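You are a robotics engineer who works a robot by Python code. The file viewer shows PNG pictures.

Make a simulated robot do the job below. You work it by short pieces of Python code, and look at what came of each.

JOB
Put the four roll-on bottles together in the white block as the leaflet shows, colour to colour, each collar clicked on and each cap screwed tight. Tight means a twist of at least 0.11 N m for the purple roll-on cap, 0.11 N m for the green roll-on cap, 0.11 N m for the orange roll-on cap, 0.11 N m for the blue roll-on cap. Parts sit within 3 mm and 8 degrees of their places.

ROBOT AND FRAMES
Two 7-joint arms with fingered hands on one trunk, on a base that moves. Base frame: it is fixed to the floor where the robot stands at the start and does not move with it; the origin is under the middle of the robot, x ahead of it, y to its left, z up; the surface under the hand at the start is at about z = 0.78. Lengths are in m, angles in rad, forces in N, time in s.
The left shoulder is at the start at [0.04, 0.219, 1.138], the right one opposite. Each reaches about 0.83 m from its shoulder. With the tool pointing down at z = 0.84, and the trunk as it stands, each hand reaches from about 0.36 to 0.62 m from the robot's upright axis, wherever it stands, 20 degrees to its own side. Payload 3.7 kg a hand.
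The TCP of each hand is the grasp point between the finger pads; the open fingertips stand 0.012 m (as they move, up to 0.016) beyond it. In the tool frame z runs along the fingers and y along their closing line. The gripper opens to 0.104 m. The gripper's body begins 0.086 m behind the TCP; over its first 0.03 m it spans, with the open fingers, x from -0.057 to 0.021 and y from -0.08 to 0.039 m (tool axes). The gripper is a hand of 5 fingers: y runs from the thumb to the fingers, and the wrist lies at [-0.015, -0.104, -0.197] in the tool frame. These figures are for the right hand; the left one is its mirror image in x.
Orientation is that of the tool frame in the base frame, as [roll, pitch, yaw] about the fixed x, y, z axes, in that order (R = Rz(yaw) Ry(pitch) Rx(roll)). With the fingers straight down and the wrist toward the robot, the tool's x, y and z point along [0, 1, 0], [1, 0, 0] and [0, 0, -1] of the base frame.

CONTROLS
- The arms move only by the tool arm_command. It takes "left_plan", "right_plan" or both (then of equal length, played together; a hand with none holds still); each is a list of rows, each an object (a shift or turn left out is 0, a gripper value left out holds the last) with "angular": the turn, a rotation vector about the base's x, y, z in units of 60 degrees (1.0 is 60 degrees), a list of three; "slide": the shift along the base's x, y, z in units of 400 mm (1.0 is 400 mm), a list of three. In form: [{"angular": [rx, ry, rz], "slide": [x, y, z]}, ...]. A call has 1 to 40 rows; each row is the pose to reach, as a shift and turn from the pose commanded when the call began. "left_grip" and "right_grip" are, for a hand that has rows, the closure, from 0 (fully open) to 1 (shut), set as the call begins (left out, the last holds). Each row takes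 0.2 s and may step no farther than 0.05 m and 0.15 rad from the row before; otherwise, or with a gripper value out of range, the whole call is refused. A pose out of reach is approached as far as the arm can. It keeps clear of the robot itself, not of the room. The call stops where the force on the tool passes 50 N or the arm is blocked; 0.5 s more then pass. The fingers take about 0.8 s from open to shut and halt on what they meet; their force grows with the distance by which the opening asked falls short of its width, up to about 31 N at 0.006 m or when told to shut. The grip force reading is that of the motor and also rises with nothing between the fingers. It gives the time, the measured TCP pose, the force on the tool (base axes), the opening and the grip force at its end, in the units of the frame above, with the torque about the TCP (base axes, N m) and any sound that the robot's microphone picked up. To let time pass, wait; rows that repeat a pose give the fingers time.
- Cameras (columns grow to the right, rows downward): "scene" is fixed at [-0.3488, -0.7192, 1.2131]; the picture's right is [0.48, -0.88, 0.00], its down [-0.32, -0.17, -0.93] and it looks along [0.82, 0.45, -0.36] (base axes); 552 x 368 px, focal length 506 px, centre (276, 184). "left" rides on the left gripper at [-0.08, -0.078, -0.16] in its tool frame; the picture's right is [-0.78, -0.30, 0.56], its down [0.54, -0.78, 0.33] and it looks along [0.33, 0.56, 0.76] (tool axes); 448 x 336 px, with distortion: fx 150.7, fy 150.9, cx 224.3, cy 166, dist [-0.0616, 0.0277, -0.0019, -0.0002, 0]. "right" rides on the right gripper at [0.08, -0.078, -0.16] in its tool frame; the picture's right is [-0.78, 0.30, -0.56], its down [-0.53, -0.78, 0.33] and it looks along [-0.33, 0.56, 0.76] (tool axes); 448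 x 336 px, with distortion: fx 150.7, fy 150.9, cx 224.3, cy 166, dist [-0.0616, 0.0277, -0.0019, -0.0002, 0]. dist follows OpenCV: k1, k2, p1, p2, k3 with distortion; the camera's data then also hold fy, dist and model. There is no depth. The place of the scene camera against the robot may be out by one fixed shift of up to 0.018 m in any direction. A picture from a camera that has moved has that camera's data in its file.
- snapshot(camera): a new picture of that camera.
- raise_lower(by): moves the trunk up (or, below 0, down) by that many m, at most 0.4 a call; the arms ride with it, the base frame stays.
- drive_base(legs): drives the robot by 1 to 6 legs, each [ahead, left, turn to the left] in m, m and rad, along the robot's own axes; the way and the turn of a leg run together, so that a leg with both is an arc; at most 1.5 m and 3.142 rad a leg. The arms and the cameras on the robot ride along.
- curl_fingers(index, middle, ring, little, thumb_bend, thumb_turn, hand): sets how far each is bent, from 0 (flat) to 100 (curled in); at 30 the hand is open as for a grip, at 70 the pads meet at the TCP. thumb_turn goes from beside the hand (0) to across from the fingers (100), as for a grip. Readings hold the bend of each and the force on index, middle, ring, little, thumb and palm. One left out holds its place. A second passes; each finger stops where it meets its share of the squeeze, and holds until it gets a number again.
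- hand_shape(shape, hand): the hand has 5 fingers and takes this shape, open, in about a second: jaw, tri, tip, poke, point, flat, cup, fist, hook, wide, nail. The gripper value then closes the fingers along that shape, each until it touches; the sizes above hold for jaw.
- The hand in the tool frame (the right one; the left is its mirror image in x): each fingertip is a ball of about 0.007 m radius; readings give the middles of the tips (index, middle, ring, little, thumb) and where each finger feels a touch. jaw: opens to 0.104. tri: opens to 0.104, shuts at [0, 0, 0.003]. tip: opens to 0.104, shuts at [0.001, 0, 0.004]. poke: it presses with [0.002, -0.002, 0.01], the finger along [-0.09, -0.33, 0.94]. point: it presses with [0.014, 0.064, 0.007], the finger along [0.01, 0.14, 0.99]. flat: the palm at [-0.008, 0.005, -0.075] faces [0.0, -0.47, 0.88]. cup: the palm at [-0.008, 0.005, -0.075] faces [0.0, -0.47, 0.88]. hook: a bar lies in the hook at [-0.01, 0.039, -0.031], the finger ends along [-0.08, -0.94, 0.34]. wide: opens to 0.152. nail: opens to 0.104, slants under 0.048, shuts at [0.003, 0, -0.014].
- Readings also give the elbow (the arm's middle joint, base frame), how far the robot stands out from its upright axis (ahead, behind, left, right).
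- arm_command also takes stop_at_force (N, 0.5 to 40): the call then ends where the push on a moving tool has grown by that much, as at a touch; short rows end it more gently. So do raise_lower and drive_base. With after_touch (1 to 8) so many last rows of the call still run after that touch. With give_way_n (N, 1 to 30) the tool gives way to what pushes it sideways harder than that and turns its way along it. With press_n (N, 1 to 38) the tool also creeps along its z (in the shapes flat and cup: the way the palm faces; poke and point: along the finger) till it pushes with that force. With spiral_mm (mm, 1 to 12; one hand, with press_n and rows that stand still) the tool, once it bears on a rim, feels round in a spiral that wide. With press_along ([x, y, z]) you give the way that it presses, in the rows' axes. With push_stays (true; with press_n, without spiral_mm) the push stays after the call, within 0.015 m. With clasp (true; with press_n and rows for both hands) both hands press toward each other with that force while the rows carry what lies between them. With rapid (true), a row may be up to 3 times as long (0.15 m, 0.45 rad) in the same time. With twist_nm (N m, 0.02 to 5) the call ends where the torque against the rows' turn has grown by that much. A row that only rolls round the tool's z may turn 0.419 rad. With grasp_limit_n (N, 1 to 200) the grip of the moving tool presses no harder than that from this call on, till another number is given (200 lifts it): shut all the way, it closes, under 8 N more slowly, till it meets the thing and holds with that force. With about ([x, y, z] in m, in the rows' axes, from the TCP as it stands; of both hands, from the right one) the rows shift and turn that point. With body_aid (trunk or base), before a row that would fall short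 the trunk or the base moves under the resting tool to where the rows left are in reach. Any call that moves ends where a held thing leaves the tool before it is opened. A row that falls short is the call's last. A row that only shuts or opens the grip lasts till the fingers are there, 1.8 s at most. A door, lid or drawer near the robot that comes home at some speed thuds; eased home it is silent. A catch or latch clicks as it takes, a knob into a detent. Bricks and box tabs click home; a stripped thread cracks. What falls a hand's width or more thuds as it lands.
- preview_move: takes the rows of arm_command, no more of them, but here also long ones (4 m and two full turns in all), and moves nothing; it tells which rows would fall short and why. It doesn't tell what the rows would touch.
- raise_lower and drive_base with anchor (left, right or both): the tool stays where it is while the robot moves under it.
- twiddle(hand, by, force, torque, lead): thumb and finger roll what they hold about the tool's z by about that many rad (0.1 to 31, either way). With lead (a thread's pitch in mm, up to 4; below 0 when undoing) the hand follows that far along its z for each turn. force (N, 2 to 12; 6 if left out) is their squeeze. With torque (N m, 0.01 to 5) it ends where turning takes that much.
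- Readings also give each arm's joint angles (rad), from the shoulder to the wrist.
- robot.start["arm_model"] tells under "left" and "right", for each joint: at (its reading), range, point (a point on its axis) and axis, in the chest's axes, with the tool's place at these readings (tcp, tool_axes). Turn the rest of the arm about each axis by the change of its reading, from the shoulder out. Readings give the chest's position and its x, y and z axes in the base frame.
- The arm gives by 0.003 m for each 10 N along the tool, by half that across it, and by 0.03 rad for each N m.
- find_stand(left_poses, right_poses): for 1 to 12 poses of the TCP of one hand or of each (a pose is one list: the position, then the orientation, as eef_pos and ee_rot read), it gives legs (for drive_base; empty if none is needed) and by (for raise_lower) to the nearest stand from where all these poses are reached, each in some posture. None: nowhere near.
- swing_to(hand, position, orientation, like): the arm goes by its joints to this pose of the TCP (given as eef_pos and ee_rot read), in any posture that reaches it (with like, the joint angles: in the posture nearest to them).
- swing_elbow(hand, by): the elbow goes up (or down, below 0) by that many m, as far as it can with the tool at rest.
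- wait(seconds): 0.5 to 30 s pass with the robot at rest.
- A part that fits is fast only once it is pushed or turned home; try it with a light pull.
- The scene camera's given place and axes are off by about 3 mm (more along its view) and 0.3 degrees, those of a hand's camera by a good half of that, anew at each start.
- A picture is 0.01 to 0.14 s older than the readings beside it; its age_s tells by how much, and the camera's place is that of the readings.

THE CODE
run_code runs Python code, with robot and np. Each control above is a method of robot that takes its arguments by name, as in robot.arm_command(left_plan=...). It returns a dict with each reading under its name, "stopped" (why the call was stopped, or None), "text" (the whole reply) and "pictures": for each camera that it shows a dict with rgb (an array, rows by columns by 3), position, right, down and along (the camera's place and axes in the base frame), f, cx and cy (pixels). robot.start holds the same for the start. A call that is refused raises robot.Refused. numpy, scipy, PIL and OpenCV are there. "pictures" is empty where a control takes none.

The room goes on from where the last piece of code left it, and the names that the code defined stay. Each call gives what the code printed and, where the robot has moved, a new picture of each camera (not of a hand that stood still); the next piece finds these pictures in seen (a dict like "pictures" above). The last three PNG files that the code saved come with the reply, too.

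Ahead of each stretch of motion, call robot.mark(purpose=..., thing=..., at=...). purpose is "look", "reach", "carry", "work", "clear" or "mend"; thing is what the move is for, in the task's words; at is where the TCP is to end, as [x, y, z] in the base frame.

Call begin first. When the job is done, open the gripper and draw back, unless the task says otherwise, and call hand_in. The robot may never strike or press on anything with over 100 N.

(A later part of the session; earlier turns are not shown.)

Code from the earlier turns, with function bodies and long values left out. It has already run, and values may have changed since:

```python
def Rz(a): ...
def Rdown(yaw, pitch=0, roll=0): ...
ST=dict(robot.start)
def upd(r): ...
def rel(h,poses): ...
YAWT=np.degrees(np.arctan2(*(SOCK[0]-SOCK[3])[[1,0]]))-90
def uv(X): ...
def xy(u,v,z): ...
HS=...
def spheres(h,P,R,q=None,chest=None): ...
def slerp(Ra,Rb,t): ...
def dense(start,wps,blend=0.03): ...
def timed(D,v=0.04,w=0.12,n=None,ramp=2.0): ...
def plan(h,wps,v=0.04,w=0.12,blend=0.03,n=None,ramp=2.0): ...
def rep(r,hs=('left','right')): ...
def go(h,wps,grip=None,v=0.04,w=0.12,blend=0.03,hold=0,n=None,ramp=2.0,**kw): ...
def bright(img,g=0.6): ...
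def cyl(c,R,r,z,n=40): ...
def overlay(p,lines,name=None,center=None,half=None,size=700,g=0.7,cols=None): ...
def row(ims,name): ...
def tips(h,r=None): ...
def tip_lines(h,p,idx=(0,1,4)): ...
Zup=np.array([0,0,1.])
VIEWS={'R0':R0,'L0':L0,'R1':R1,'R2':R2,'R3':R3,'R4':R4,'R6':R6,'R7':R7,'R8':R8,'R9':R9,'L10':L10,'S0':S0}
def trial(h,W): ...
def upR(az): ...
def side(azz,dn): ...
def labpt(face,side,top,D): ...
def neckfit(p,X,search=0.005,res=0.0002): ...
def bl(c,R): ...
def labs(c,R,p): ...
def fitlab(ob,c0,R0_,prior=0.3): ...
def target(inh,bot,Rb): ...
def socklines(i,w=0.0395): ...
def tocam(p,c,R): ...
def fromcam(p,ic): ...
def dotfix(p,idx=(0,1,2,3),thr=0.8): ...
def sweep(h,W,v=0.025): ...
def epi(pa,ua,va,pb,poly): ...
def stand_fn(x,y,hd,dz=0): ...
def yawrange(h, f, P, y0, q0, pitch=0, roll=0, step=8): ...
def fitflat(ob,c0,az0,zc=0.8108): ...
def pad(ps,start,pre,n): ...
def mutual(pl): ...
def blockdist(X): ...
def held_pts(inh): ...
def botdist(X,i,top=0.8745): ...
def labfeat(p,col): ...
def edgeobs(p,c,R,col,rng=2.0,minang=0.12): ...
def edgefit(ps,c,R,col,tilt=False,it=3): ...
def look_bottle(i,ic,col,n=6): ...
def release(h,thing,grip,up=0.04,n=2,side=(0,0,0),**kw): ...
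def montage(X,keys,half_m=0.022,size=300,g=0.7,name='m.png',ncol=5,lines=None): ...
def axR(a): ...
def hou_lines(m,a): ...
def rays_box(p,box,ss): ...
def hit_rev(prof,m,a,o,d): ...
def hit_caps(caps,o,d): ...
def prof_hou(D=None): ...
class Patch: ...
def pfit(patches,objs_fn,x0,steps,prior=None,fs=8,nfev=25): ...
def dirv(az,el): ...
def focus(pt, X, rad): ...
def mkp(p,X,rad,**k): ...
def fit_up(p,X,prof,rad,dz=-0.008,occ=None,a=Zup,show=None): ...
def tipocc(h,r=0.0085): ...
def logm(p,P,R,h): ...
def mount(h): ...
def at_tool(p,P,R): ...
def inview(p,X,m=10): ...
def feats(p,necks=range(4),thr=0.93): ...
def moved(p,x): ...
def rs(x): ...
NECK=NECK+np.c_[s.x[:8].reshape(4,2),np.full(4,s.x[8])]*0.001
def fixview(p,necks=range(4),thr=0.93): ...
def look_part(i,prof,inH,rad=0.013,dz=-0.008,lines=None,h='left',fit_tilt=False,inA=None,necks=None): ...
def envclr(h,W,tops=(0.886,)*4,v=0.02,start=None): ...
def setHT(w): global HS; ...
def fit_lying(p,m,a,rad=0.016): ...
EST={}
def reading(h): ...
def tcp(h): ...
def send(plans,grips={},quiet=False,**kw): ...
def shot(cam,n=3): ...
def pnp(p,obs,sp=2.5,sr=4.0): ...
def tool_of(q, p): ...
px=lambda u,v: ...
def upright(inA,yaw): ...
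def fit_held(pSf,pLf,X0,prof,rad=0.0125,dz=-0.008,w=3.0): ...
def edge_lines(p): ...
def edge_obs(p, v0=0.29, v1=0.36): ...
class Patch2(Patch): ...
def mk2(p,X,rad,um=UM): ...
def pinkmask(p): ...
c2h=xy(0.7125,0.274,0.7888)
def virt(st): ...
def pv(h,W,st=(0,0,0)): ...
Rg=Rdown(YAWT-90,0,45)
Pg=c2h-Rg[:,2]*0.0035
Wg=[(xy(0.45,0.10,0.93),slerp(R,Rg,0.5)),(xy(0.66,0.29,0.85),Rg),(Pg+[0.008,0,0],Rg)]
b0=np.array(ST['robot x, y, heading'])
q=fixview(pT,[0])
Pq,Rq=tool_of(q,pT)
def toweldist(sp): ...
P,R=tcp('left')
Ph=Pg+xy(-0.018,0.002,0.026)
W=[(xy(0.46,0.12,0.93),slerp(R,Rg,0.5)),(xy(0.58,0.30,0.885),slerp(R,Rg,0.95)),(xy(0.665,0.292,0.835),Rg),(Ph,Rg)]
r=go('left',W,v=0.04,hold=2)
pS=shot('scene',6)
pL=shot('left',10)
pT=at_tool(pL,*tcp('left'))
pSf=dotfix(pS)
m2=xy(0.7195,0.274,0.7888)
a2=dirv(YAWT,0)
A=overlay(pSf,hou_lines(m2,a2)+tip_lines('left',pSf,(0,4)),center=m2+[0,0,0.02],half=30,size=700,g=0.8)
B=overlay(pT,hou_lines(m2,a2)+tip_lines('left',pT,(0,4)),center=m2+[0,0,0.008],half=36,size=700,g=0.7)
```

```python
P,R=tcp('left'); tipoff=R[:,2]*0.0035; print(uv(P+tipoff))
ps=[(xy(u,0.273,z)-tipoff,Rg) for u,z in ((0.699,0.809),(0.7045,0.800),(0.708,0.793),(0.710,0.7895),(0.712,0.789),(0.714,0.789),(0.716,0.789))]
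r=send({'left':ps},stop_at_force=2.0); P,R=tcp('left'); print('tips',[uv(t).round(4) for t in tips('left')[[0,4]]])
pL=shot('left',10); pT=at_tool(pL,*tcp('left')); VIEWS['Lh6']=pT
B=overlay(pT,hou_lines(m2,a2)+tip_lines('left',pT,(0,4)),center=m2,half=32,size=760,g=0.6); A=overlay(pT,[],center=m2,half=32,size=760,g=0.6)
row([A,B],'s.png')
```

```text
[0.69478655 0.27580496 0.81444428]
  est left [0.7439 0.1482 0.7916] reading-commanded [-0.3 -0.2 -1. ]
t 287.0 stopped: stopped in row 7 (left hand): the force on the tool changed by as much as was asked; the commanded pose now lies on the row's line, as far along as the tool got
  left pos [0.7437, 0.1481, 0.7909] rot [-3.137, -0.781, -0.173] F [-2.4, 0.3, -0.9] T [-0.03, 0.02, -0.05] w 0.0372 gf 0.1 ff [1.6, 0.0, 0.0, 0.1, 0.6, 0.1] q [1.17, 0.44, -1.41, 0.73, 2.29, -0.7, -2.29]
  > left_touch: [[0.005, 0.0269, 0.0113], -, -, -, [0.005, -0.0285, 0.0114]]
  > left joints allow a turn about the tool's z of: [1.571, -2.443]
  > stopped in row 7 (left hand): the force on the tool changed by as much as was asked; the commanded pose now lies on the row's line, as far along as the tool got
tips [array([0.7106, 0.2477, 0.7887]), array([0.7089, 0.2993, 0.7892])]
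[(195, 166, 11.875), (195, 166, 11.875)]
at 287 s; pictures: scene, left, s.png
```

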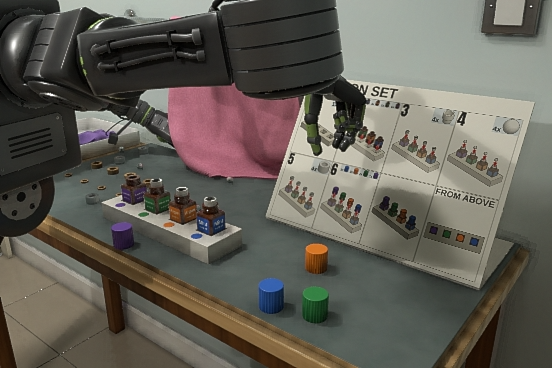

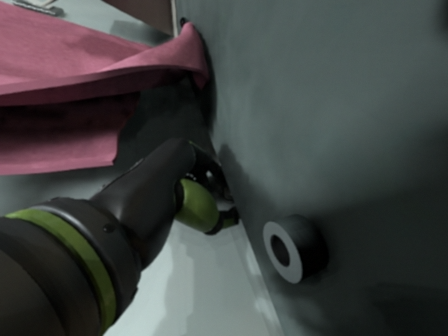

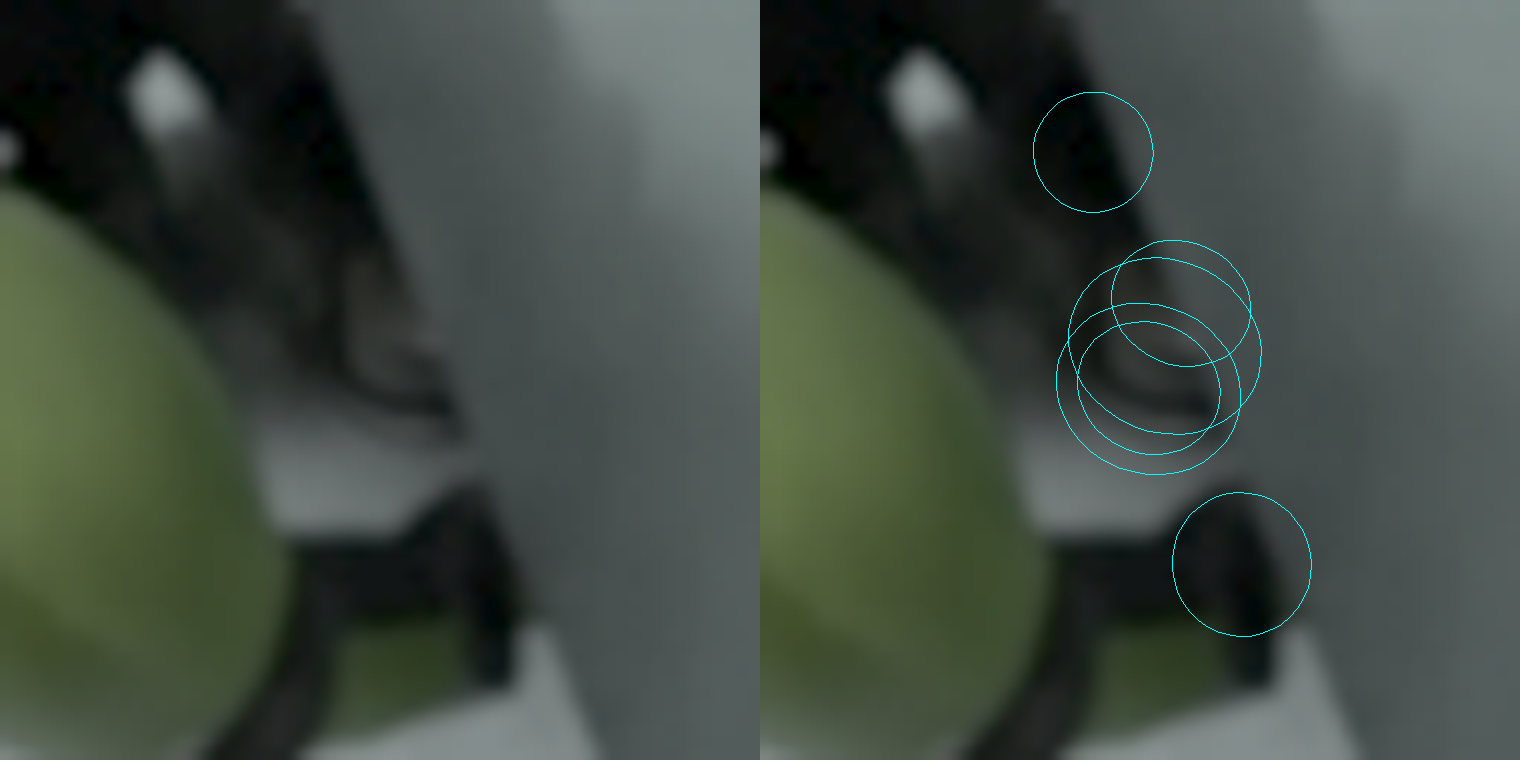

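```python
P,R=tcp('left'); P1=P+xy(-0.0003,-0.001,-0.0003)
r=send({'left':[(P1,R)]*6},{'left':1.0},grasp_limit_n=7); print(r['left_fingertips'])
pL=shot('left',10); pT=at_tool(pL,*tcp('left')); VIEWS['Lh7']=pT
B=overlay(pT,hou_lines(m2,a2)+tip_lines('left',pT,(0,4)),center=m2,half=32,size=760,g=0.5); A=overlay(pT,[],center=m2,half=32,size=760,g=0.5)
row([A,B],'s.png')
```

```text
est left [0.7434 0.1472 0.7914] reading-commanded [-0.3 -0.3  0.3]
t 288.7 stopped: None
  left pos [0.7431, 0.147, 0.7916] rot [-3.137, -0.781, -0.172] F [-0.07, -0.02, 0.44] T [0.01, 0.01, -0.01] w 0.0178 gf 3.2 ff [3.9, 0.0, 0.0, 0.0, 3.0, 0.1] q [1.17, 0.44, -1.41, 0.74, 2.29, -0.7, -2.28]
  > left_touch: [[-0.0007, 0.01, 0.0042], -, -, -, [-0.0008, -0.0097, 0.0026]]
  > left joints allow a turn about the tool's z of: [1.745, -2.443]
[[-0.0012, 0.0146, 0.0035], [0.0084, -0.0032, -0.0515], [0.0245, -0.0068, -0.0601], [0.0356, -0.008, -0.0664], [0.0001, -0.0161, 0.0035]]
[(195, 167, 11.875), (195, 167, 11.875)]
at 289 s; pictures: scene, left, s.png
```

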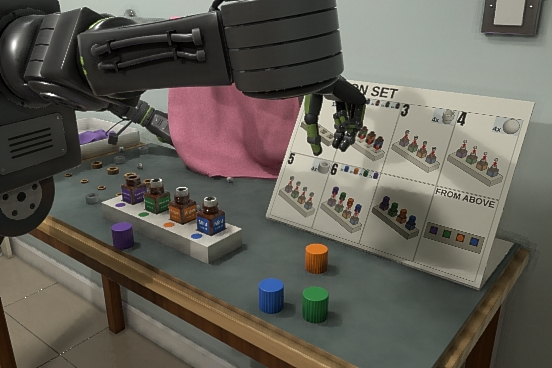

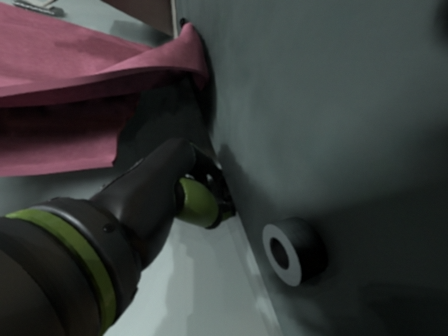

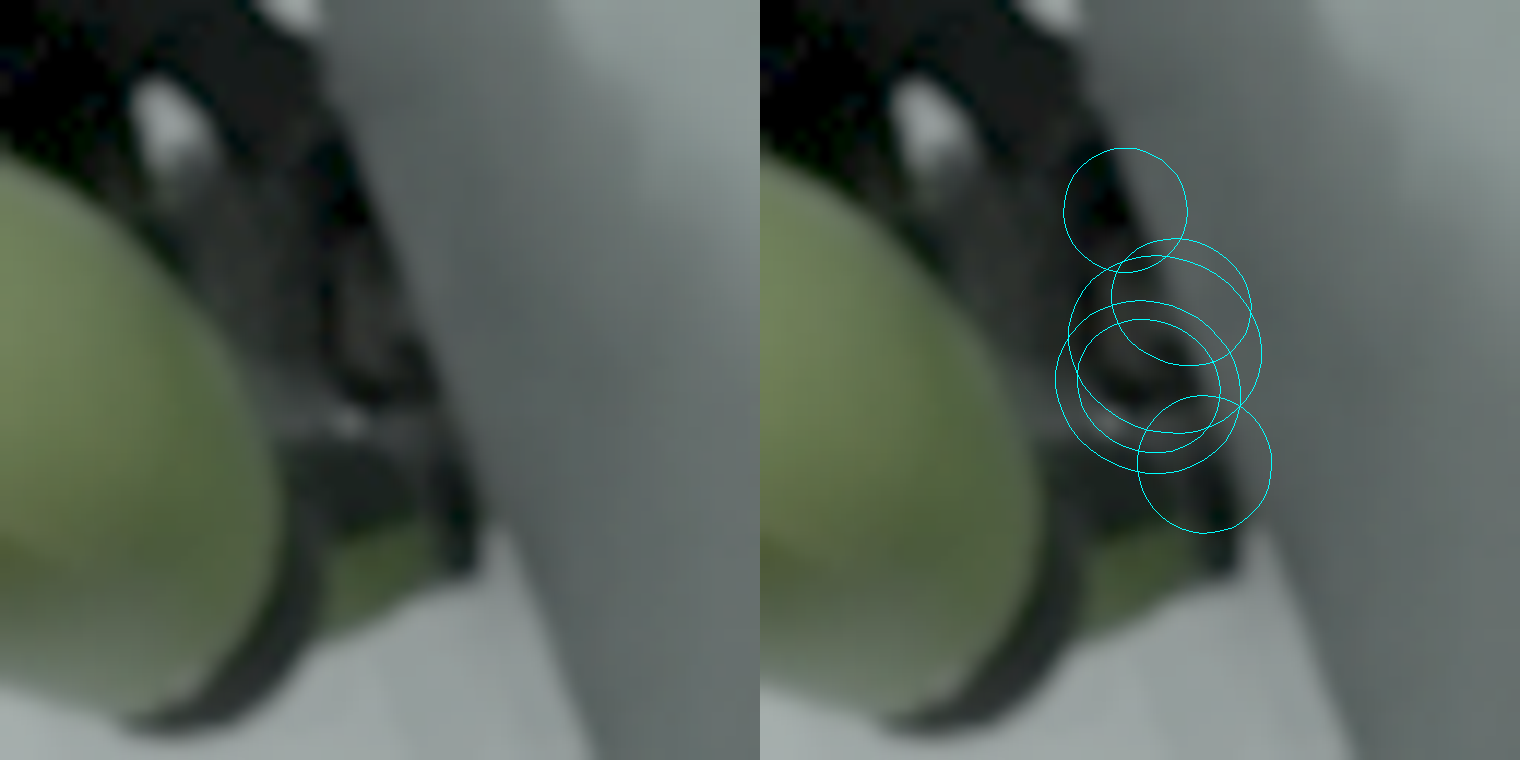

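```python
import inspect, time
pL=shot('left'); pS=shot('scene')
from PIL import Image
Image.fromarray(pL['rgb'].astype(np.uint8)).resize((1344,1008),Image.BICUBIC).save('l.png')
Image.fromarray(pS['rgb'].astype(np.uint8)).resize((1104,736),Image.BICUBIC).save('s.png')
print(tcp('left'))
```

```text
(array([0.74337317, 0.14722579, 0.79136513]), array([[ 0.69803024, -0.16965881,  0.69567928],
       [-0.12119615, -0.98550182, -0.11873357],
       [ 0.70573739, -0.00143403, -0.70847207]]))
at 289 s; pictures: l.png, s.png
```

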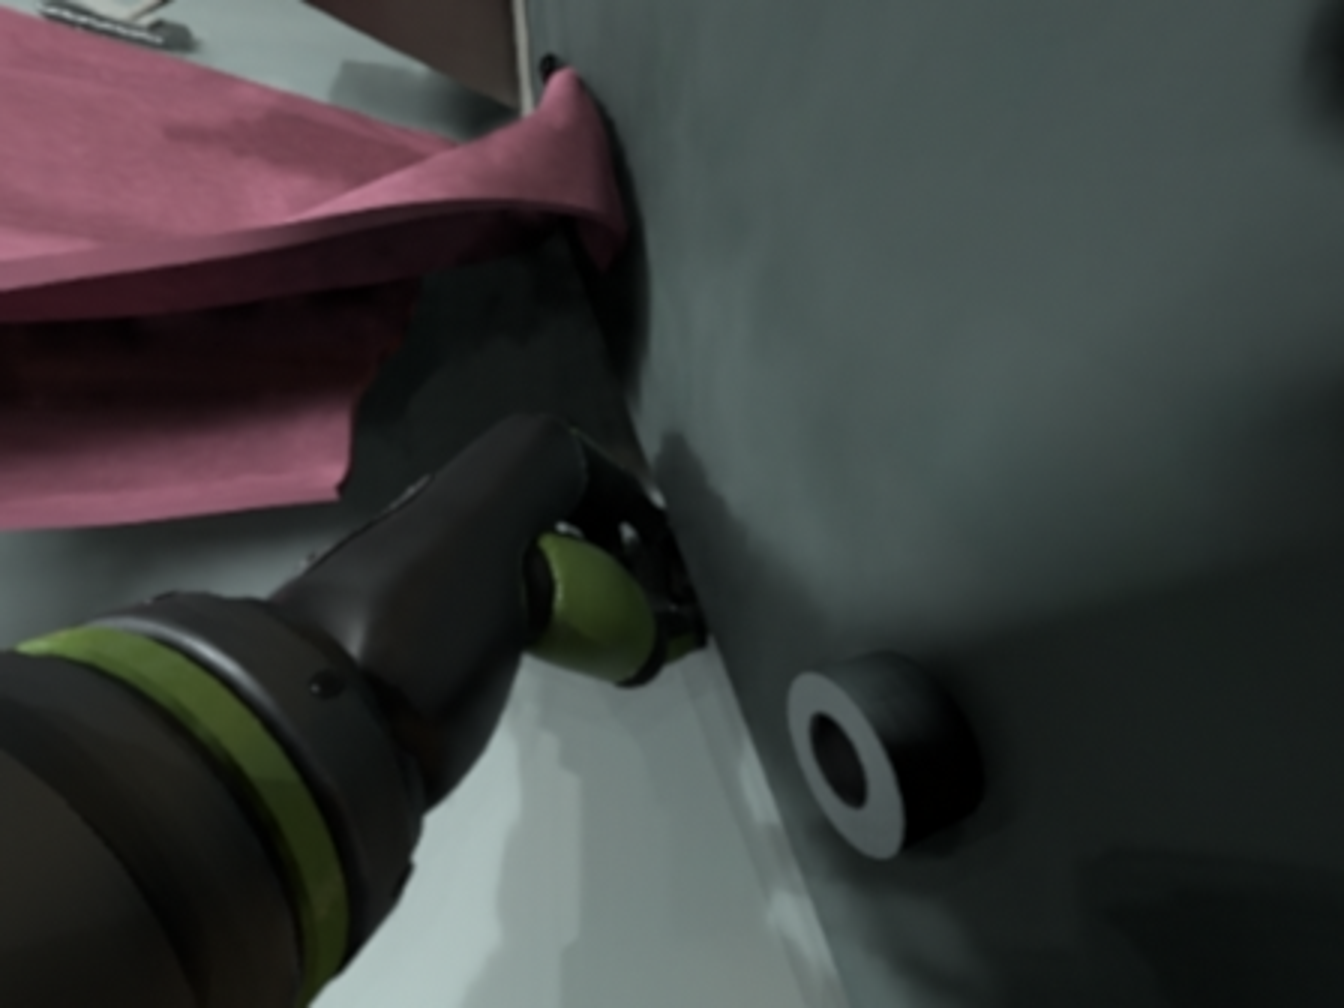

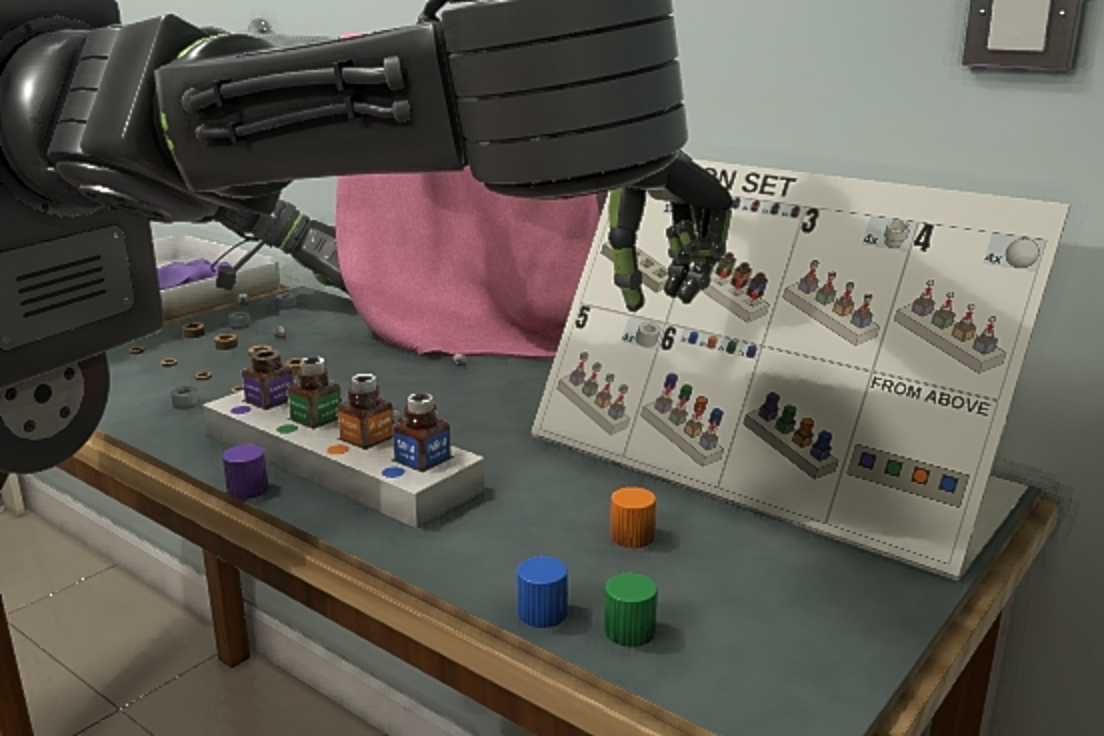

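```python
P,R=tcp('left'); print(uv(P))
for nm,X in dict(col1=(0.6656,0.2404),col2=(0.5706,0.2366),A=(0.6424,0.3),B=(0.5589,0.1546),C=(0.5875,-0.1002),D=(0.4145,-0.1302),col3=(0.3485,0.0955),col4=(0.403,0.335)).items(): print(nm,np.round(uv(np.array([*X,0.8])),4))
for i in range(4): print(i,np.round(uv(NECK[i]),4))
u0,v0=uv(P)[:2]
W=[(xy(u0-0.003,v0,P[2]+0.012),R),(xy(0.69,0.276,0.817),R),(xy(0.665,0.295,0.837),R),(xy(0.58,0.30,0.885),R)]
print(envclr('left',W)); print(pv('left',W))
```

```text
[0.70736742 0.27186475 0.79136513]
col1 [0.6148 0.3504 0.8   ]
col2 [0.5219 0.3305 0.8   ]
A [0.5818 0.4052 0.8   ]
B [0.5243 0.2477 0.8   ]
C [0.596  0.0015 0.8   ]
D [ 0.4306 -0.0576  0.8   ]
col3 [0.3271 0.1535 0.8   ]
col4 [0.34   0.3988 0.8   ]
0 [0.3444 0.0246 0.8742]
1 [ 0.3442 -0.0469  0.8742]
2 [ 0.3437 -0.1187  0.8742]
3 [ 0.3443 -0.1911  0.8742]
(np.float64(-0.0071), 'towel', 9, 2, 11)
every row is in reach
at 289 s; pictures: scene
```

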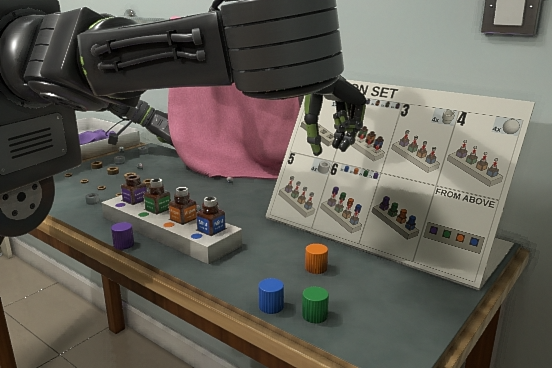

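```python
P,R=tcp('left'); u0,v0=uv(P)[:2]
print(HS[9])
for W in ([(xy(u0-0.003,v0+0.002,P[2]+0.012),R),(xy(0.695,0.29,0.815),R),(xy(0.665,0.31,0.837),R),(xy(0.58,0.30,0.885),R)],):
    for Pp,Rp in [(P,R)]+plan('left',W,v=0.01):
        ds=[toweldist([s]) for s in spheres('left',Pp,Rp)]
        print(np.round(uv(Pp),3),round(min(ds),4),int(np.argmin(ds)))
```

```text
((-0.036, 0.025, -0.085), 0.024)
[0.707 0.272 0.791] 0.0134 9
[0.707 0.272 0.794] 0.0111 9
[0.705 0.274 0.801] 0.0049 9
[0.701 0.279 0.807] 0.0012 9
[0.697 0.286 0.812] 0.0025 9
[0.691 0.292 0.818] 0.0058 9
[0.685 0.297 0.823] 0.0098 9
[0.678 0.301 0.828] 0.0149 9
[0.67  0.305 0.833] 0.0201 9
[0.663 0.307 0.838] 0.0249 9
[0.654 0.308 0.843] 0.0293 7
[0.646 0.308 0.848] 0.0292 7
[0.638 0.307 0.852] 0.0304 7
[0.63  0.306 0.857] 0.0329 7
[0.621 0.305 0.862] 0.0367 7
[0.613 0.304 0.866] 0.0396 9
[0.605 0.303 0.871] 0.0414 4
[0.596 0.302 0.876] 0.0438 7
[0.588 0.301 0.88 ] 0.044 7
[0.582 0.3   0.884] 0.045 7
[0.58  0.3   0.885] 0.0455 7
at 289 s; pictures: none, as the robot has not moved
```

```python
P,R=tcp('left'); u0,v0=uv(P)[:2]
W=[(xy(u0-0.003,v0+0.004,P[2]+0.011),R),(xy(0.696,0.295,0.813),R),(xy(0.665,0.31,0.837),R),(xy(0.60,0.30,0.87),R)]
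robot.mark(purpose='carry',thing='ball housing',at=W[-1][0].tolist())
ps=plan('left',W[:2],v=0.009,ramp=1.0); ps=ps[:-1]+timed(dense(ps[-2],W[1:]),v=0.025,ramp=1.0)
print(len(ps),[np.round(uv(p[0]),3).tolist() for p in ps])
r=send({'left':ps})
pL=shot('left',4)
Image.fromarray(bright(pL['rgb'],0.6)).resize((1344,1008),Image.BICUBIC).save('l.png')
print(ST['left_fingertips'])
```

```text
10 [[0.706, 0.273, 0.795], [0.704, 0.278, 0.802], [0.701, 0.284, 0.807], [0.698, 0.291, 0.811], [0.69, 0.298, 0.818], [0.672, 0.306, 0.831], [0.652, 0.307, 0.843], [0.631, 0.305, 0.854], [0.61, 0.302, 0.865], [0.6, 0.3, 0.87]]
  est left [0.6416 0.1931 0.8697] reading-commanded [-2.7 -0.6 -1. ]
t 291.2 stopped: None
  left pos [0.6397, 0.1927, 0.869] rot [-3.138, -0.783, -0.172] F [0.6, 0.3, 0.3] T [0.0, 0.0, 0.01] w 0.0179 gf 3.6 ff [2.7, 0.0, 0.1, 0.0, 2.6, 0.1] q [1.31, 0.94, -1.57, 1.52, 2.1, -0.52, -1.86]
  > left_touch: [[0.0001, 0.0098, 0.0039], -, -, -, [-0.0022, -0.0099, 0.0034]]
  > left joints allow a turn about the tool's z of: [3.491, -4.887]
[[-0.0014, 0.0162, 0.0042], [0.0085, -0.0029, -0.0536], [0.0251, -0.007, -0.0602], [0.0373, -0.0063, -0.0668], [0.0001, -0.0161, 0.0035]]
at 291 s; pictures: scene, left, l.png
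```

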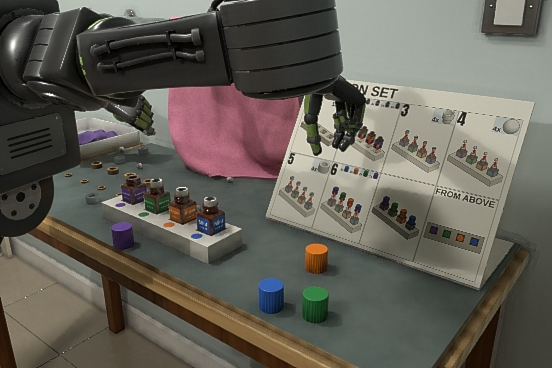

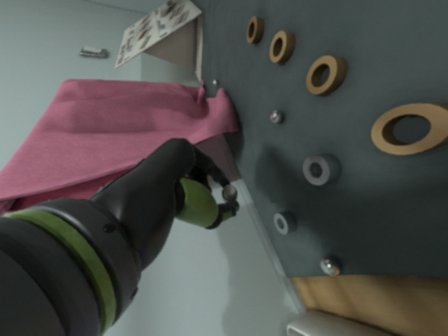

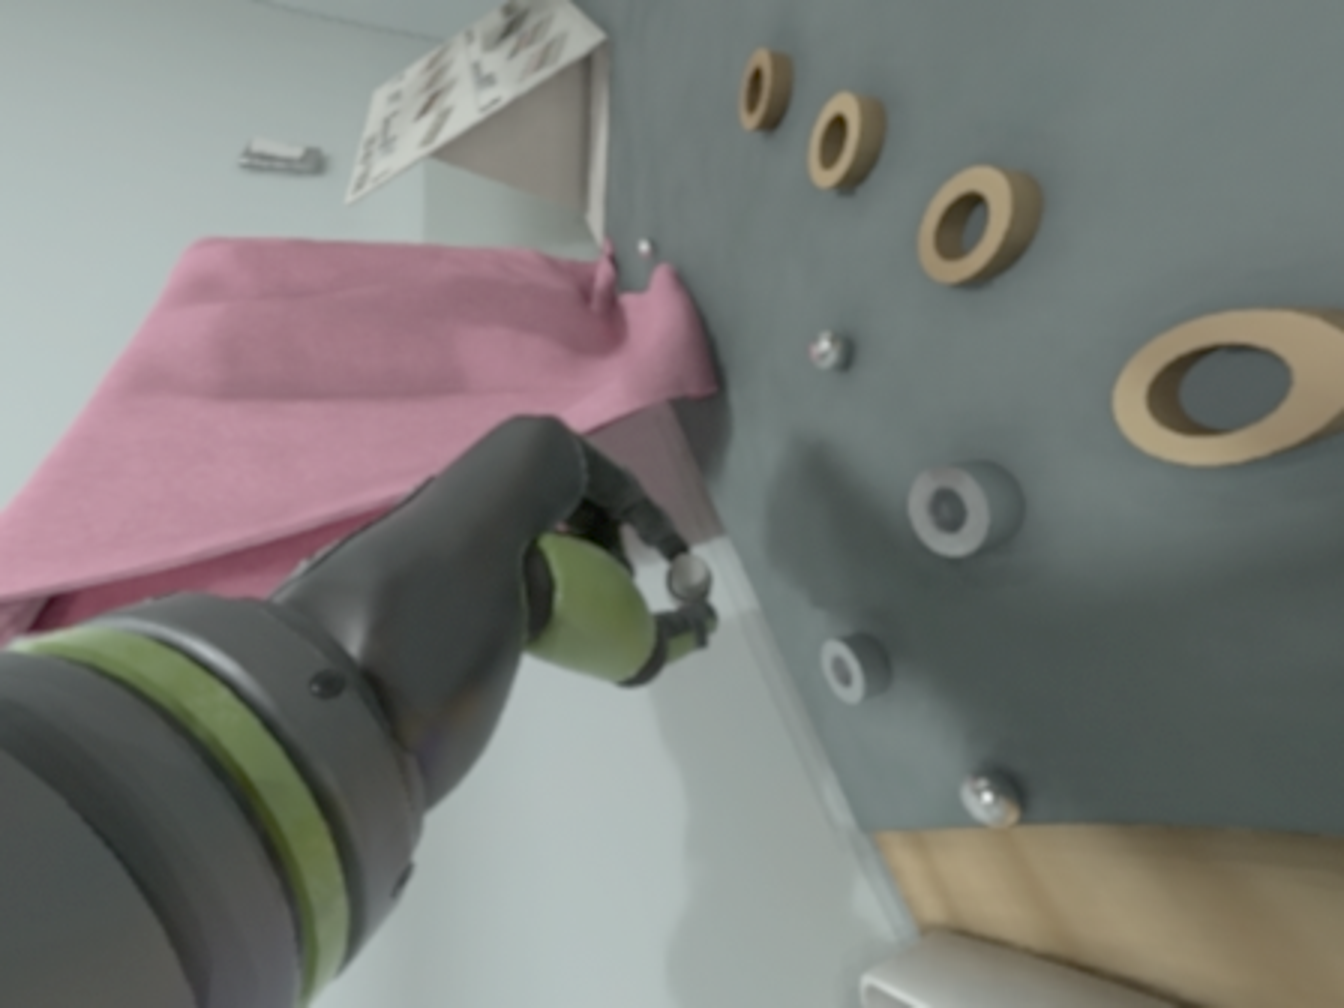

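```python
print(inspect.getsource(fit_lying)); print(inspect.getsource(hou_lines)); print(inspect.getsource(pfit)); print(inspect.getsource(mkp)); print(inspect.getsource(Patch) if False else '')
P,R=tcp('left'); pL=shot('left',8); pS=shot('scene',8); pT=at_tool(pL,P,R)
a=R@np.array([0.707,0,0.707]); m=P+R@np.array([0,0,0.0036])+a*0.009
A=overlay(pT,hou_lines(m,a)+tip_lines('left',pT,(0,4)),center=m,half=22,size=600,g=0.55); A0=overlay(pT,[],center=m,half=22,size=600,g=0.55)
B=overlay(pS,hou_lines(m,a)+tip_lines('left',pS,(0,4)),center=m,half=16,size=600,g=0.55); B0=overlay(pS,[],center=m,half=16,size=600,g=0.55)
row([A,A0],'l.png'); row([B,B0],'s.png')
```

```text
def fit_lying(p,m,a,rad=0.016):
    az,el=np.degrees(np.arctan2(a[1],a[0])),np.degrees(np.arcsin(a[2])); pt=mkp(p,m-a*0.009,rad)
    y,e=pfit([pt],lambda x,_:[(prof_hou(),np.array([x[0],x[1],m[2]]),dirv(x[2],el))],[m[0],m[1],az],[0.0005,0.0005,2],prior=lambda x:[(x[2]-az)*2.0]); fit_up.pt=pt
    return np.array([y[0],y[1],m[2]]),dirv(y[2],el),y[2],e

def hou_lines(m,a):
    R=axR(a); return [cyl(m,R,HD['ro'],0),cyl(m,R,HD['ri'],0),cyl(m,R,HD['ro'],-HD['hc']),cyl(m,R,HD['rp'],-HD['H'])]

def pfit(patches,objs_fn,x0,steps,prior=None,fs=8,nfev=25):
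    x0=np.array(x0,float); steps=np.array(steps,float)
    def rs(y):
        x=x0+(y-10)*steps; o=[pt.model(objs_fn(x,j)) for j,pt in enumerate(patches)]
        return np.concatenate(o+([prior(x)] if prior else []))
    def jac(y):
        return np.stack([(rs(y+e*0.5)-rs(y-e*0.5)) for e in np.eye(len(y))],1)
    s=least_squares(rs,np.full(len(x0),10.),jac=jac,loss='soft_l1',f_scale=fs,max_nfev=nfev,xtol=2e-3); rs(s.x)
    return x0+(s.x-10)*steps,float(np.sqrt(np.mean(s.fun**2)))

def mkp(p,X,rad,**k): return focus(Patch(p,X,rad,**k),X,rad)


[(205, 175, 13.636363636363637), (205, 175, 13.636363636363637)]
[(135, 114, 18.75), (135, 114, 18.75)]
at 291 s; pictures: l.png, s.png
```

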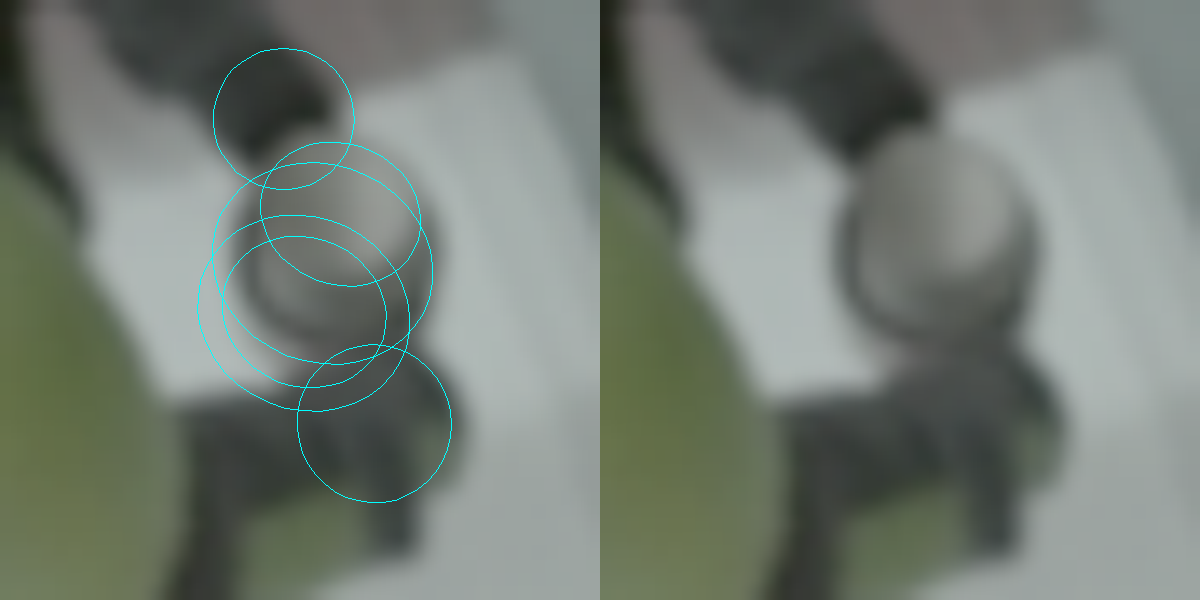

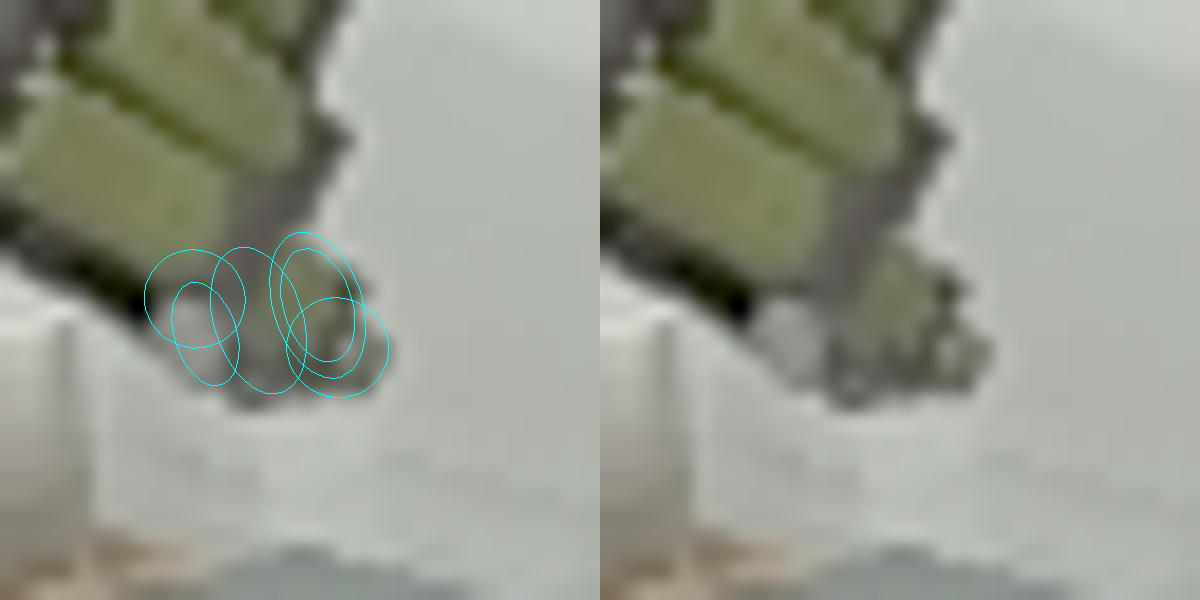

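```python
print(HS)
OBS={'w%d'%i:(np.array(c),0.017,0.804) for i,c in enumerate([(0.516,0.262),(0.504,0.193),(0.492,0.124),(0.480,0.055)])}
OBS.update({'sw%d'%i:(np.array(c),0.012,0.800) for i,c in enumerate([(0.438,0.275),(0.426,0.207),(0.4136,0.138),(0.4015,0.07)])})
OBS.update(A=(np.array([0.6424,0.3]),0.0085,0.809),B=(np.array([0.5589,0.1546]),0.0085,0.809),C=(np.array([0.5875,-0.1002]),0.0085,0.809),D=(np.array([0.4145,-0.1302]),0.0085,0.809),
 col1=(np.array([0.6656,0.2404]),0.0145,0.808),col2=(np.array([0.5706,0.2366]),0.0145,0.808),col3=(np.array([0.3485,0.0955]),0.0145,0.808),col4=(np.array([0.403,0.335]),0.0145,0.808),
 cap2=(np.array([0.3239,-0.4421]),0.018,0.829),cap3=(np.array([0.198,-0.428]),0.018,0.829),cap1=(np.array([0.208,-0.492]),0.018,0.829),cap0=(np.array([0.238,-0.104]),0.018,0.829))
def leafdist(c):
    u,v,z=uv(c); return np.hypot(max(0,0.496+max(0,z-0.792)*0.25-u),max(0,v+0.186))
def allclr(h,P,R,skip=(),tops=(0.886,)*4,first=0):
    worst=(9,)
    for j,(c_,r_) in enumerate(spheres(h,P,R)):
        if j<first: continue
        ds={'b%d'%i:botdist(c_,i,tops[i]) for i in range(4) if 'b%d'%i not in skip}; ds['block']=blockdist(c_); ds['towel']=toweldist([(c_,0)]); ds['leaf']=leafdist(c_)
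        for n,(c,r,top) in OBS.items():
            if n not in skip: ds[n]=np.hypot(max(0,np.linalg.norm(c_[:2]-c)-r),max(0,c_[2]-top))
        for n,d in ds.items():
            if d-r_<worst[0]: worst=(round(float(d-r_),4),n,j)
    return worst
setHT(0.033)
res=[]
for u in np.arange(0.42,0.56,0.02):
  for v in np.arange(-0.04,0.13,0.02):
    for yr in (-90,-75,-60,-45,-30,-15):
        X=xy(u,v,0.803); w=min(allclr('left',X-Rdown(YAWT+yr,0,ro)@[0,0,0.0035],Rdown(YAWT+yr,0,ro)) for ro in (45,0,-45))
        res.append((w,round(u,2),round(v,2),yr))
res.sort(key=lambda x:-x[0][0])
for x in res[:25]: print(x)
```

```text
[((0, 0.024999999999999998, 0.003), 0.0075), ((0, 0.033999999999999996, -0.016), 0.01), ((-0.02, 0.0, -0.045), 0.014), ((0, -0.024999999999999998, 0.003), 0.0075), ((0.005, 0.042499999999999996, -0.04), 0.014), ((0, -0.033999999999999996, -0.014), 0.01), ((0, -0.0375, -0.04), 0.014), ((-0.04, 0.025, -0.045), 0.016), ((0.0, 0.025, -0.085), 0.024), ((-0.036, 0.025, -0.085), 0.024), ((0, -0.045, -0.085), 0.025), ((-0.015, -0.02, -0.11), 0.042), ((-0.015, -0.065, -0.15), 0.045), ((-0.015, -0.104, -0.197), 0.055), ((0.08, -0.078, -0.16), 0.03), ((0.04, -0.078, -0.16), 0.03)]
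((0.0054, 'w3', 2), np.float64(0.44), np.float64(0.12), -60)
((0.0043, 'towel', 13), np.float64(0.44), np.float64(0.12), -75)
((0.0023, 'b0', 11), np.float64(0.44), np.float64(0.12), -45)
((0.0018, 'towel', 9), np.float64(0.52), np.float64(0.12), -15)
((0.0012, 'w3', 7), np.float64(0.42), np.float64(0.12), -75)
((0.0012, 'towel', 9), np.float64(0.52), np.float64(-0.04), -15)
((0.0012, 'towel', 9), np.float64(0.52), np.float64(-0.02), -15)
((0.0012, 'towel', 9), np.float64(0.52), np.float64(0.0), -15)
((0.0012, 'towel', 9), np.float64(0.52), np.float64(0.02), -15)
((0.0012, 'towel', 9), np.float64(0.52), np.float64(0.04), -15)
((0.0012, 'towel', 9), np.float64(0.52), np.float64(0.06), -15)
((0.0012, 'towel', 9), np.float64(0.52), np.float64(0.08), -15)
((0.0012, 'towel', 9), np.float64(0.52), np.float64(0.1), -15)
((-0.0017, 'b0', 11), np.float64(0.44), np.float64(0.1), -60)
((-0.0029, 'w3', 3), np.float64(0.46), np.float64(0.1), -60)
((-0.0043, 'towel', 13), np.float64(0.48), np.float64(0.08), -60)
((-0.0045, 'w3', 3), np.float64(0.46), np.float64(0.12), -45)
((-0.0048, 'b0', 11), np.float64(0.44), np.float64(0.12), -30)
((-0.0051, 'b0', 15), np.float64(0.46), np.float64(0.1), -45)
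((-0.0071, 'b0', 15), np.float64(0.46), np.float64(0.08), -45)
((-0.0072, 'b2', 14), np.float64(0.5), np.float64(0.06), -15)
((-0.0074, 'w3', 7), np.float64(0.42), np.float64(0.12), -60)
((-0.0075, 'b0', 12), np.float64(0.46), np.float64(0.02), -45)
((-0.0075, 'w3', 3), np.float64(0.46), np.float64(0.12), -75)
((-0.0075, 'w3', 3), np.float64(0.46), np.float64(0.12), -60)
at 291 s; pictures: none, as the robot has not moved
```

```python
res=[]
for u in np.arange(0.42,0.56,0.02):
  for v in np.arange(-0.02,0.11,0.02):
    for yr in (-90,-75,-60,-45,-30,-15,0):
        X=xy(u,v,0.803); w=min(allclr('left',X-Rdown(YAWT+yr,0,ro)@[0,0,0.0035],Rdown(YAWT+yr,0,ro)) for ro in (28,0,-35))
        res.append((w,round(float(u),2),round(float(v),2),yr))
res.sort(key=lambda x:-x[0][0])
for x in res[:14]:
    w,u,v,yr=x; X=xy(u,v,0.803); W=[(X-Rdown(YAWT+yr,0,ro)@[0,0,0.0035],Rdown(YAWT+yr,0,ro)) for ro in (28,0,-35)]
    W=[(W[0][0]+[0,0,0.05],W[0][1])]+W+[(W[-1][0]+[0,0,0.1],W[-1][1]),(NECK[0]+[0,0,0.03],Rdown(-55,0,36.5)),(NECK[0]+[0,0,0.005],Rdown(-55,0,36.5))]
    print(x,pv('left',W))
```

```text
((0.0348, 'b2', 14), 0.5, 0.0, 0) every row is in reach
((0.0341, 'b2', 14), 0.5, 0.04, 0) every row is in reach
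((0.034, 'b2', 14), 0.5, 0.02, 0) every row is in reach
((0.0291, 'D', 6), 0.5, -0.02, 0) every row is in reach
((0.0276, 'w3', 2), 0.5, 0.06, 0) every row is in reach
((0.0206, 'w3', 2), 0.5, 0.08, 0) every row is in reach
((0.0171, 'b2', 14), 0.48, 0.0, 0) every row is in reach
((0.0163, 'towel', 4), 0.52, -0.02, 0) every row is in reach
((0.0163, 'towel', 4), 0.52, 0.0, 0) every row is in reach
((0.0163, 'towel', 4), 0.52, 0.02, 0) every row is in reach
((0.0163, 'towel', 4), 0.52, 0.04, 0) every row is in reach
((0.0163, 'towel', 4), 0.52, 0.06, 0) every row is in reach
((0.0163, 'towel', 4), 0.52, 0.08, 0) every row is in reach
((0.0162, 'b3', 14), 0.48, -0.02, 0) every row is in reach
at 291 s; pictures: scene
```

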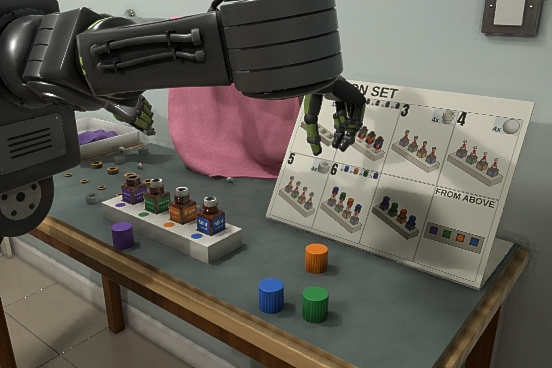

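```python
pS=shot('scene',4)
L=[cyl(xy(0.50,v,0.803),np.eye(3),0.011,0) for v in (-0.02,0.0,0.02,0.04,0.06)]
overlay(pS,L,'s.png',center=xy(0.5,0.02,0.8),half=60,size=800)
X=xy(0.50,0.02,0.804); Rs=Rdown(YAWT,0,35)
W=[(xy(0.53,0.24,0.89),Rdown(YAWT-55,0,42)),(xy(0.50,0.08,0.87),Rdown(YAWT-10,0,36)),(X-Rs@[0,0,0.0035]+[0,0,0.02],Rs)]
trial('left',W); print(min(allclr('left',*p) for p in plan('left',W,v=0.02)))
print(pv('left',W+[(X-Rdown(YAWT,0,ro)@[0,0,0.0035],Rdown(YAWT,0,ro)) for ro in (35,0,-40)]))
```

```text
16 every row is in reach | q [ 1.07 -0.17 -1.52  1.43  0.25 -1.96  1.  ] 0.0002 0.025 ('table', 0)
(0.0266, 'towel', 7)
every row is in reach
at 291 s; pictures: scene, s.png
```

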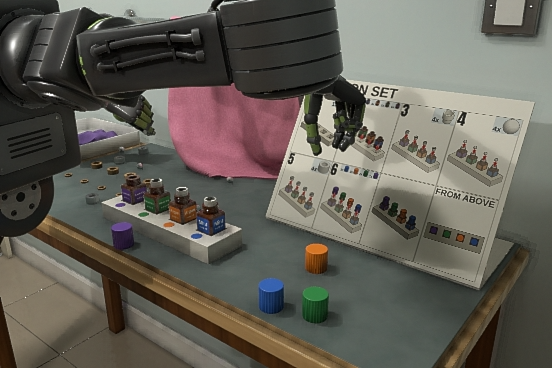

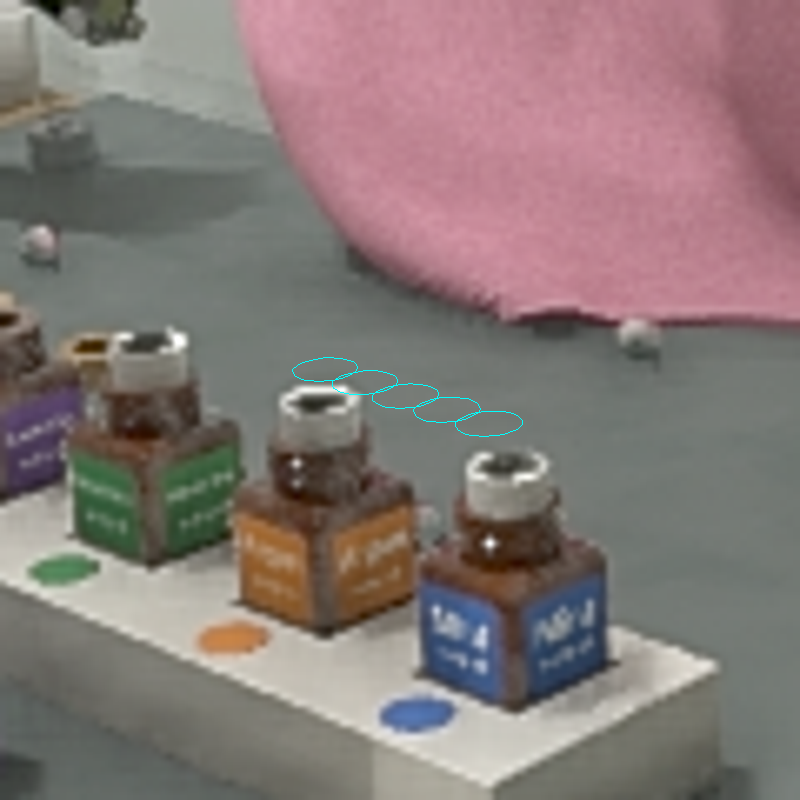

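```python
X=xy(0.50,0.015,0.804); Rs=Rdown(YAWT,0,35)
W=[(xy(0.53,0.24,0.89),Rdown(YAWT-55,0,42)),(xy(0.50,0.08,0.87),Rdown(YAWT-10,0,36)),(X-Rs@[0,0,0.0035]+[0,0,0.018],Rs)]
robot.mark(purpose='carry',thing='ball housing',at=(X-Rs@[0,0,0.0035]).tolist())
r=go('left',W,v=0.035,w=0.12)
P,R=tcp('left'); pL=shot('left',8); pS=shot('scene',8); pT=at_tool(pL,P,R)
a=R@np.array([0.707,0,0.707]); m=P+R@np.array([0,0,0.0036])+a*0.009
A=overlay(pT,hou_lines(m,a)+tip_lines('left',pT,(0,4)),center=m,half=22,size=600,g=0.55); A0=overlay(pT,[],center=m,half=22,size=600,g=0.55)
B=overlay(pS,hou_lines(m,a)+tip_lines('left',pS,(0,4)),center=m,half=16,size=600,g=0.55); B0=overlay(pS,[],center=m,half=16,size=600,g=0.55)
row([A,A0],'l.png'); row([B,B0],'s.png')
```

```text
est left [ 0.4953 -0.0728  0.8252] reading-commanded [ 1.5 -1.2  1.2]
t 295.1 stopped: None
  left pos [0.4964, -0.0737, 0.8261] rot [3.14, -0.613, 1.396] F [0.1, -0.2, 0.5] T [0.0, 0.01, 0.03] w 0.0166 gf 2.6 ff [2.7, 0.0, 0.0, 0.0, 2.7, 0.0] q [1.1, -0.18, -1.55, 1.42, 0.29, -1.95, 1.02]
  > left_touch: [[0.0004, 0.0107, 0.0032], -, -, -, [0.0006, -0.01, 0.0029]]
  > left joints allow a turn about the tool's z of: [2.094, -0.524]
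[(205, 175, 13.636363636363637), (205, 175, 13.636363636363637)]
[(177, 164, 18.75), (177, 164, 18.75)]
at 295 s; pictures: scene, left, l.png, s.png
```

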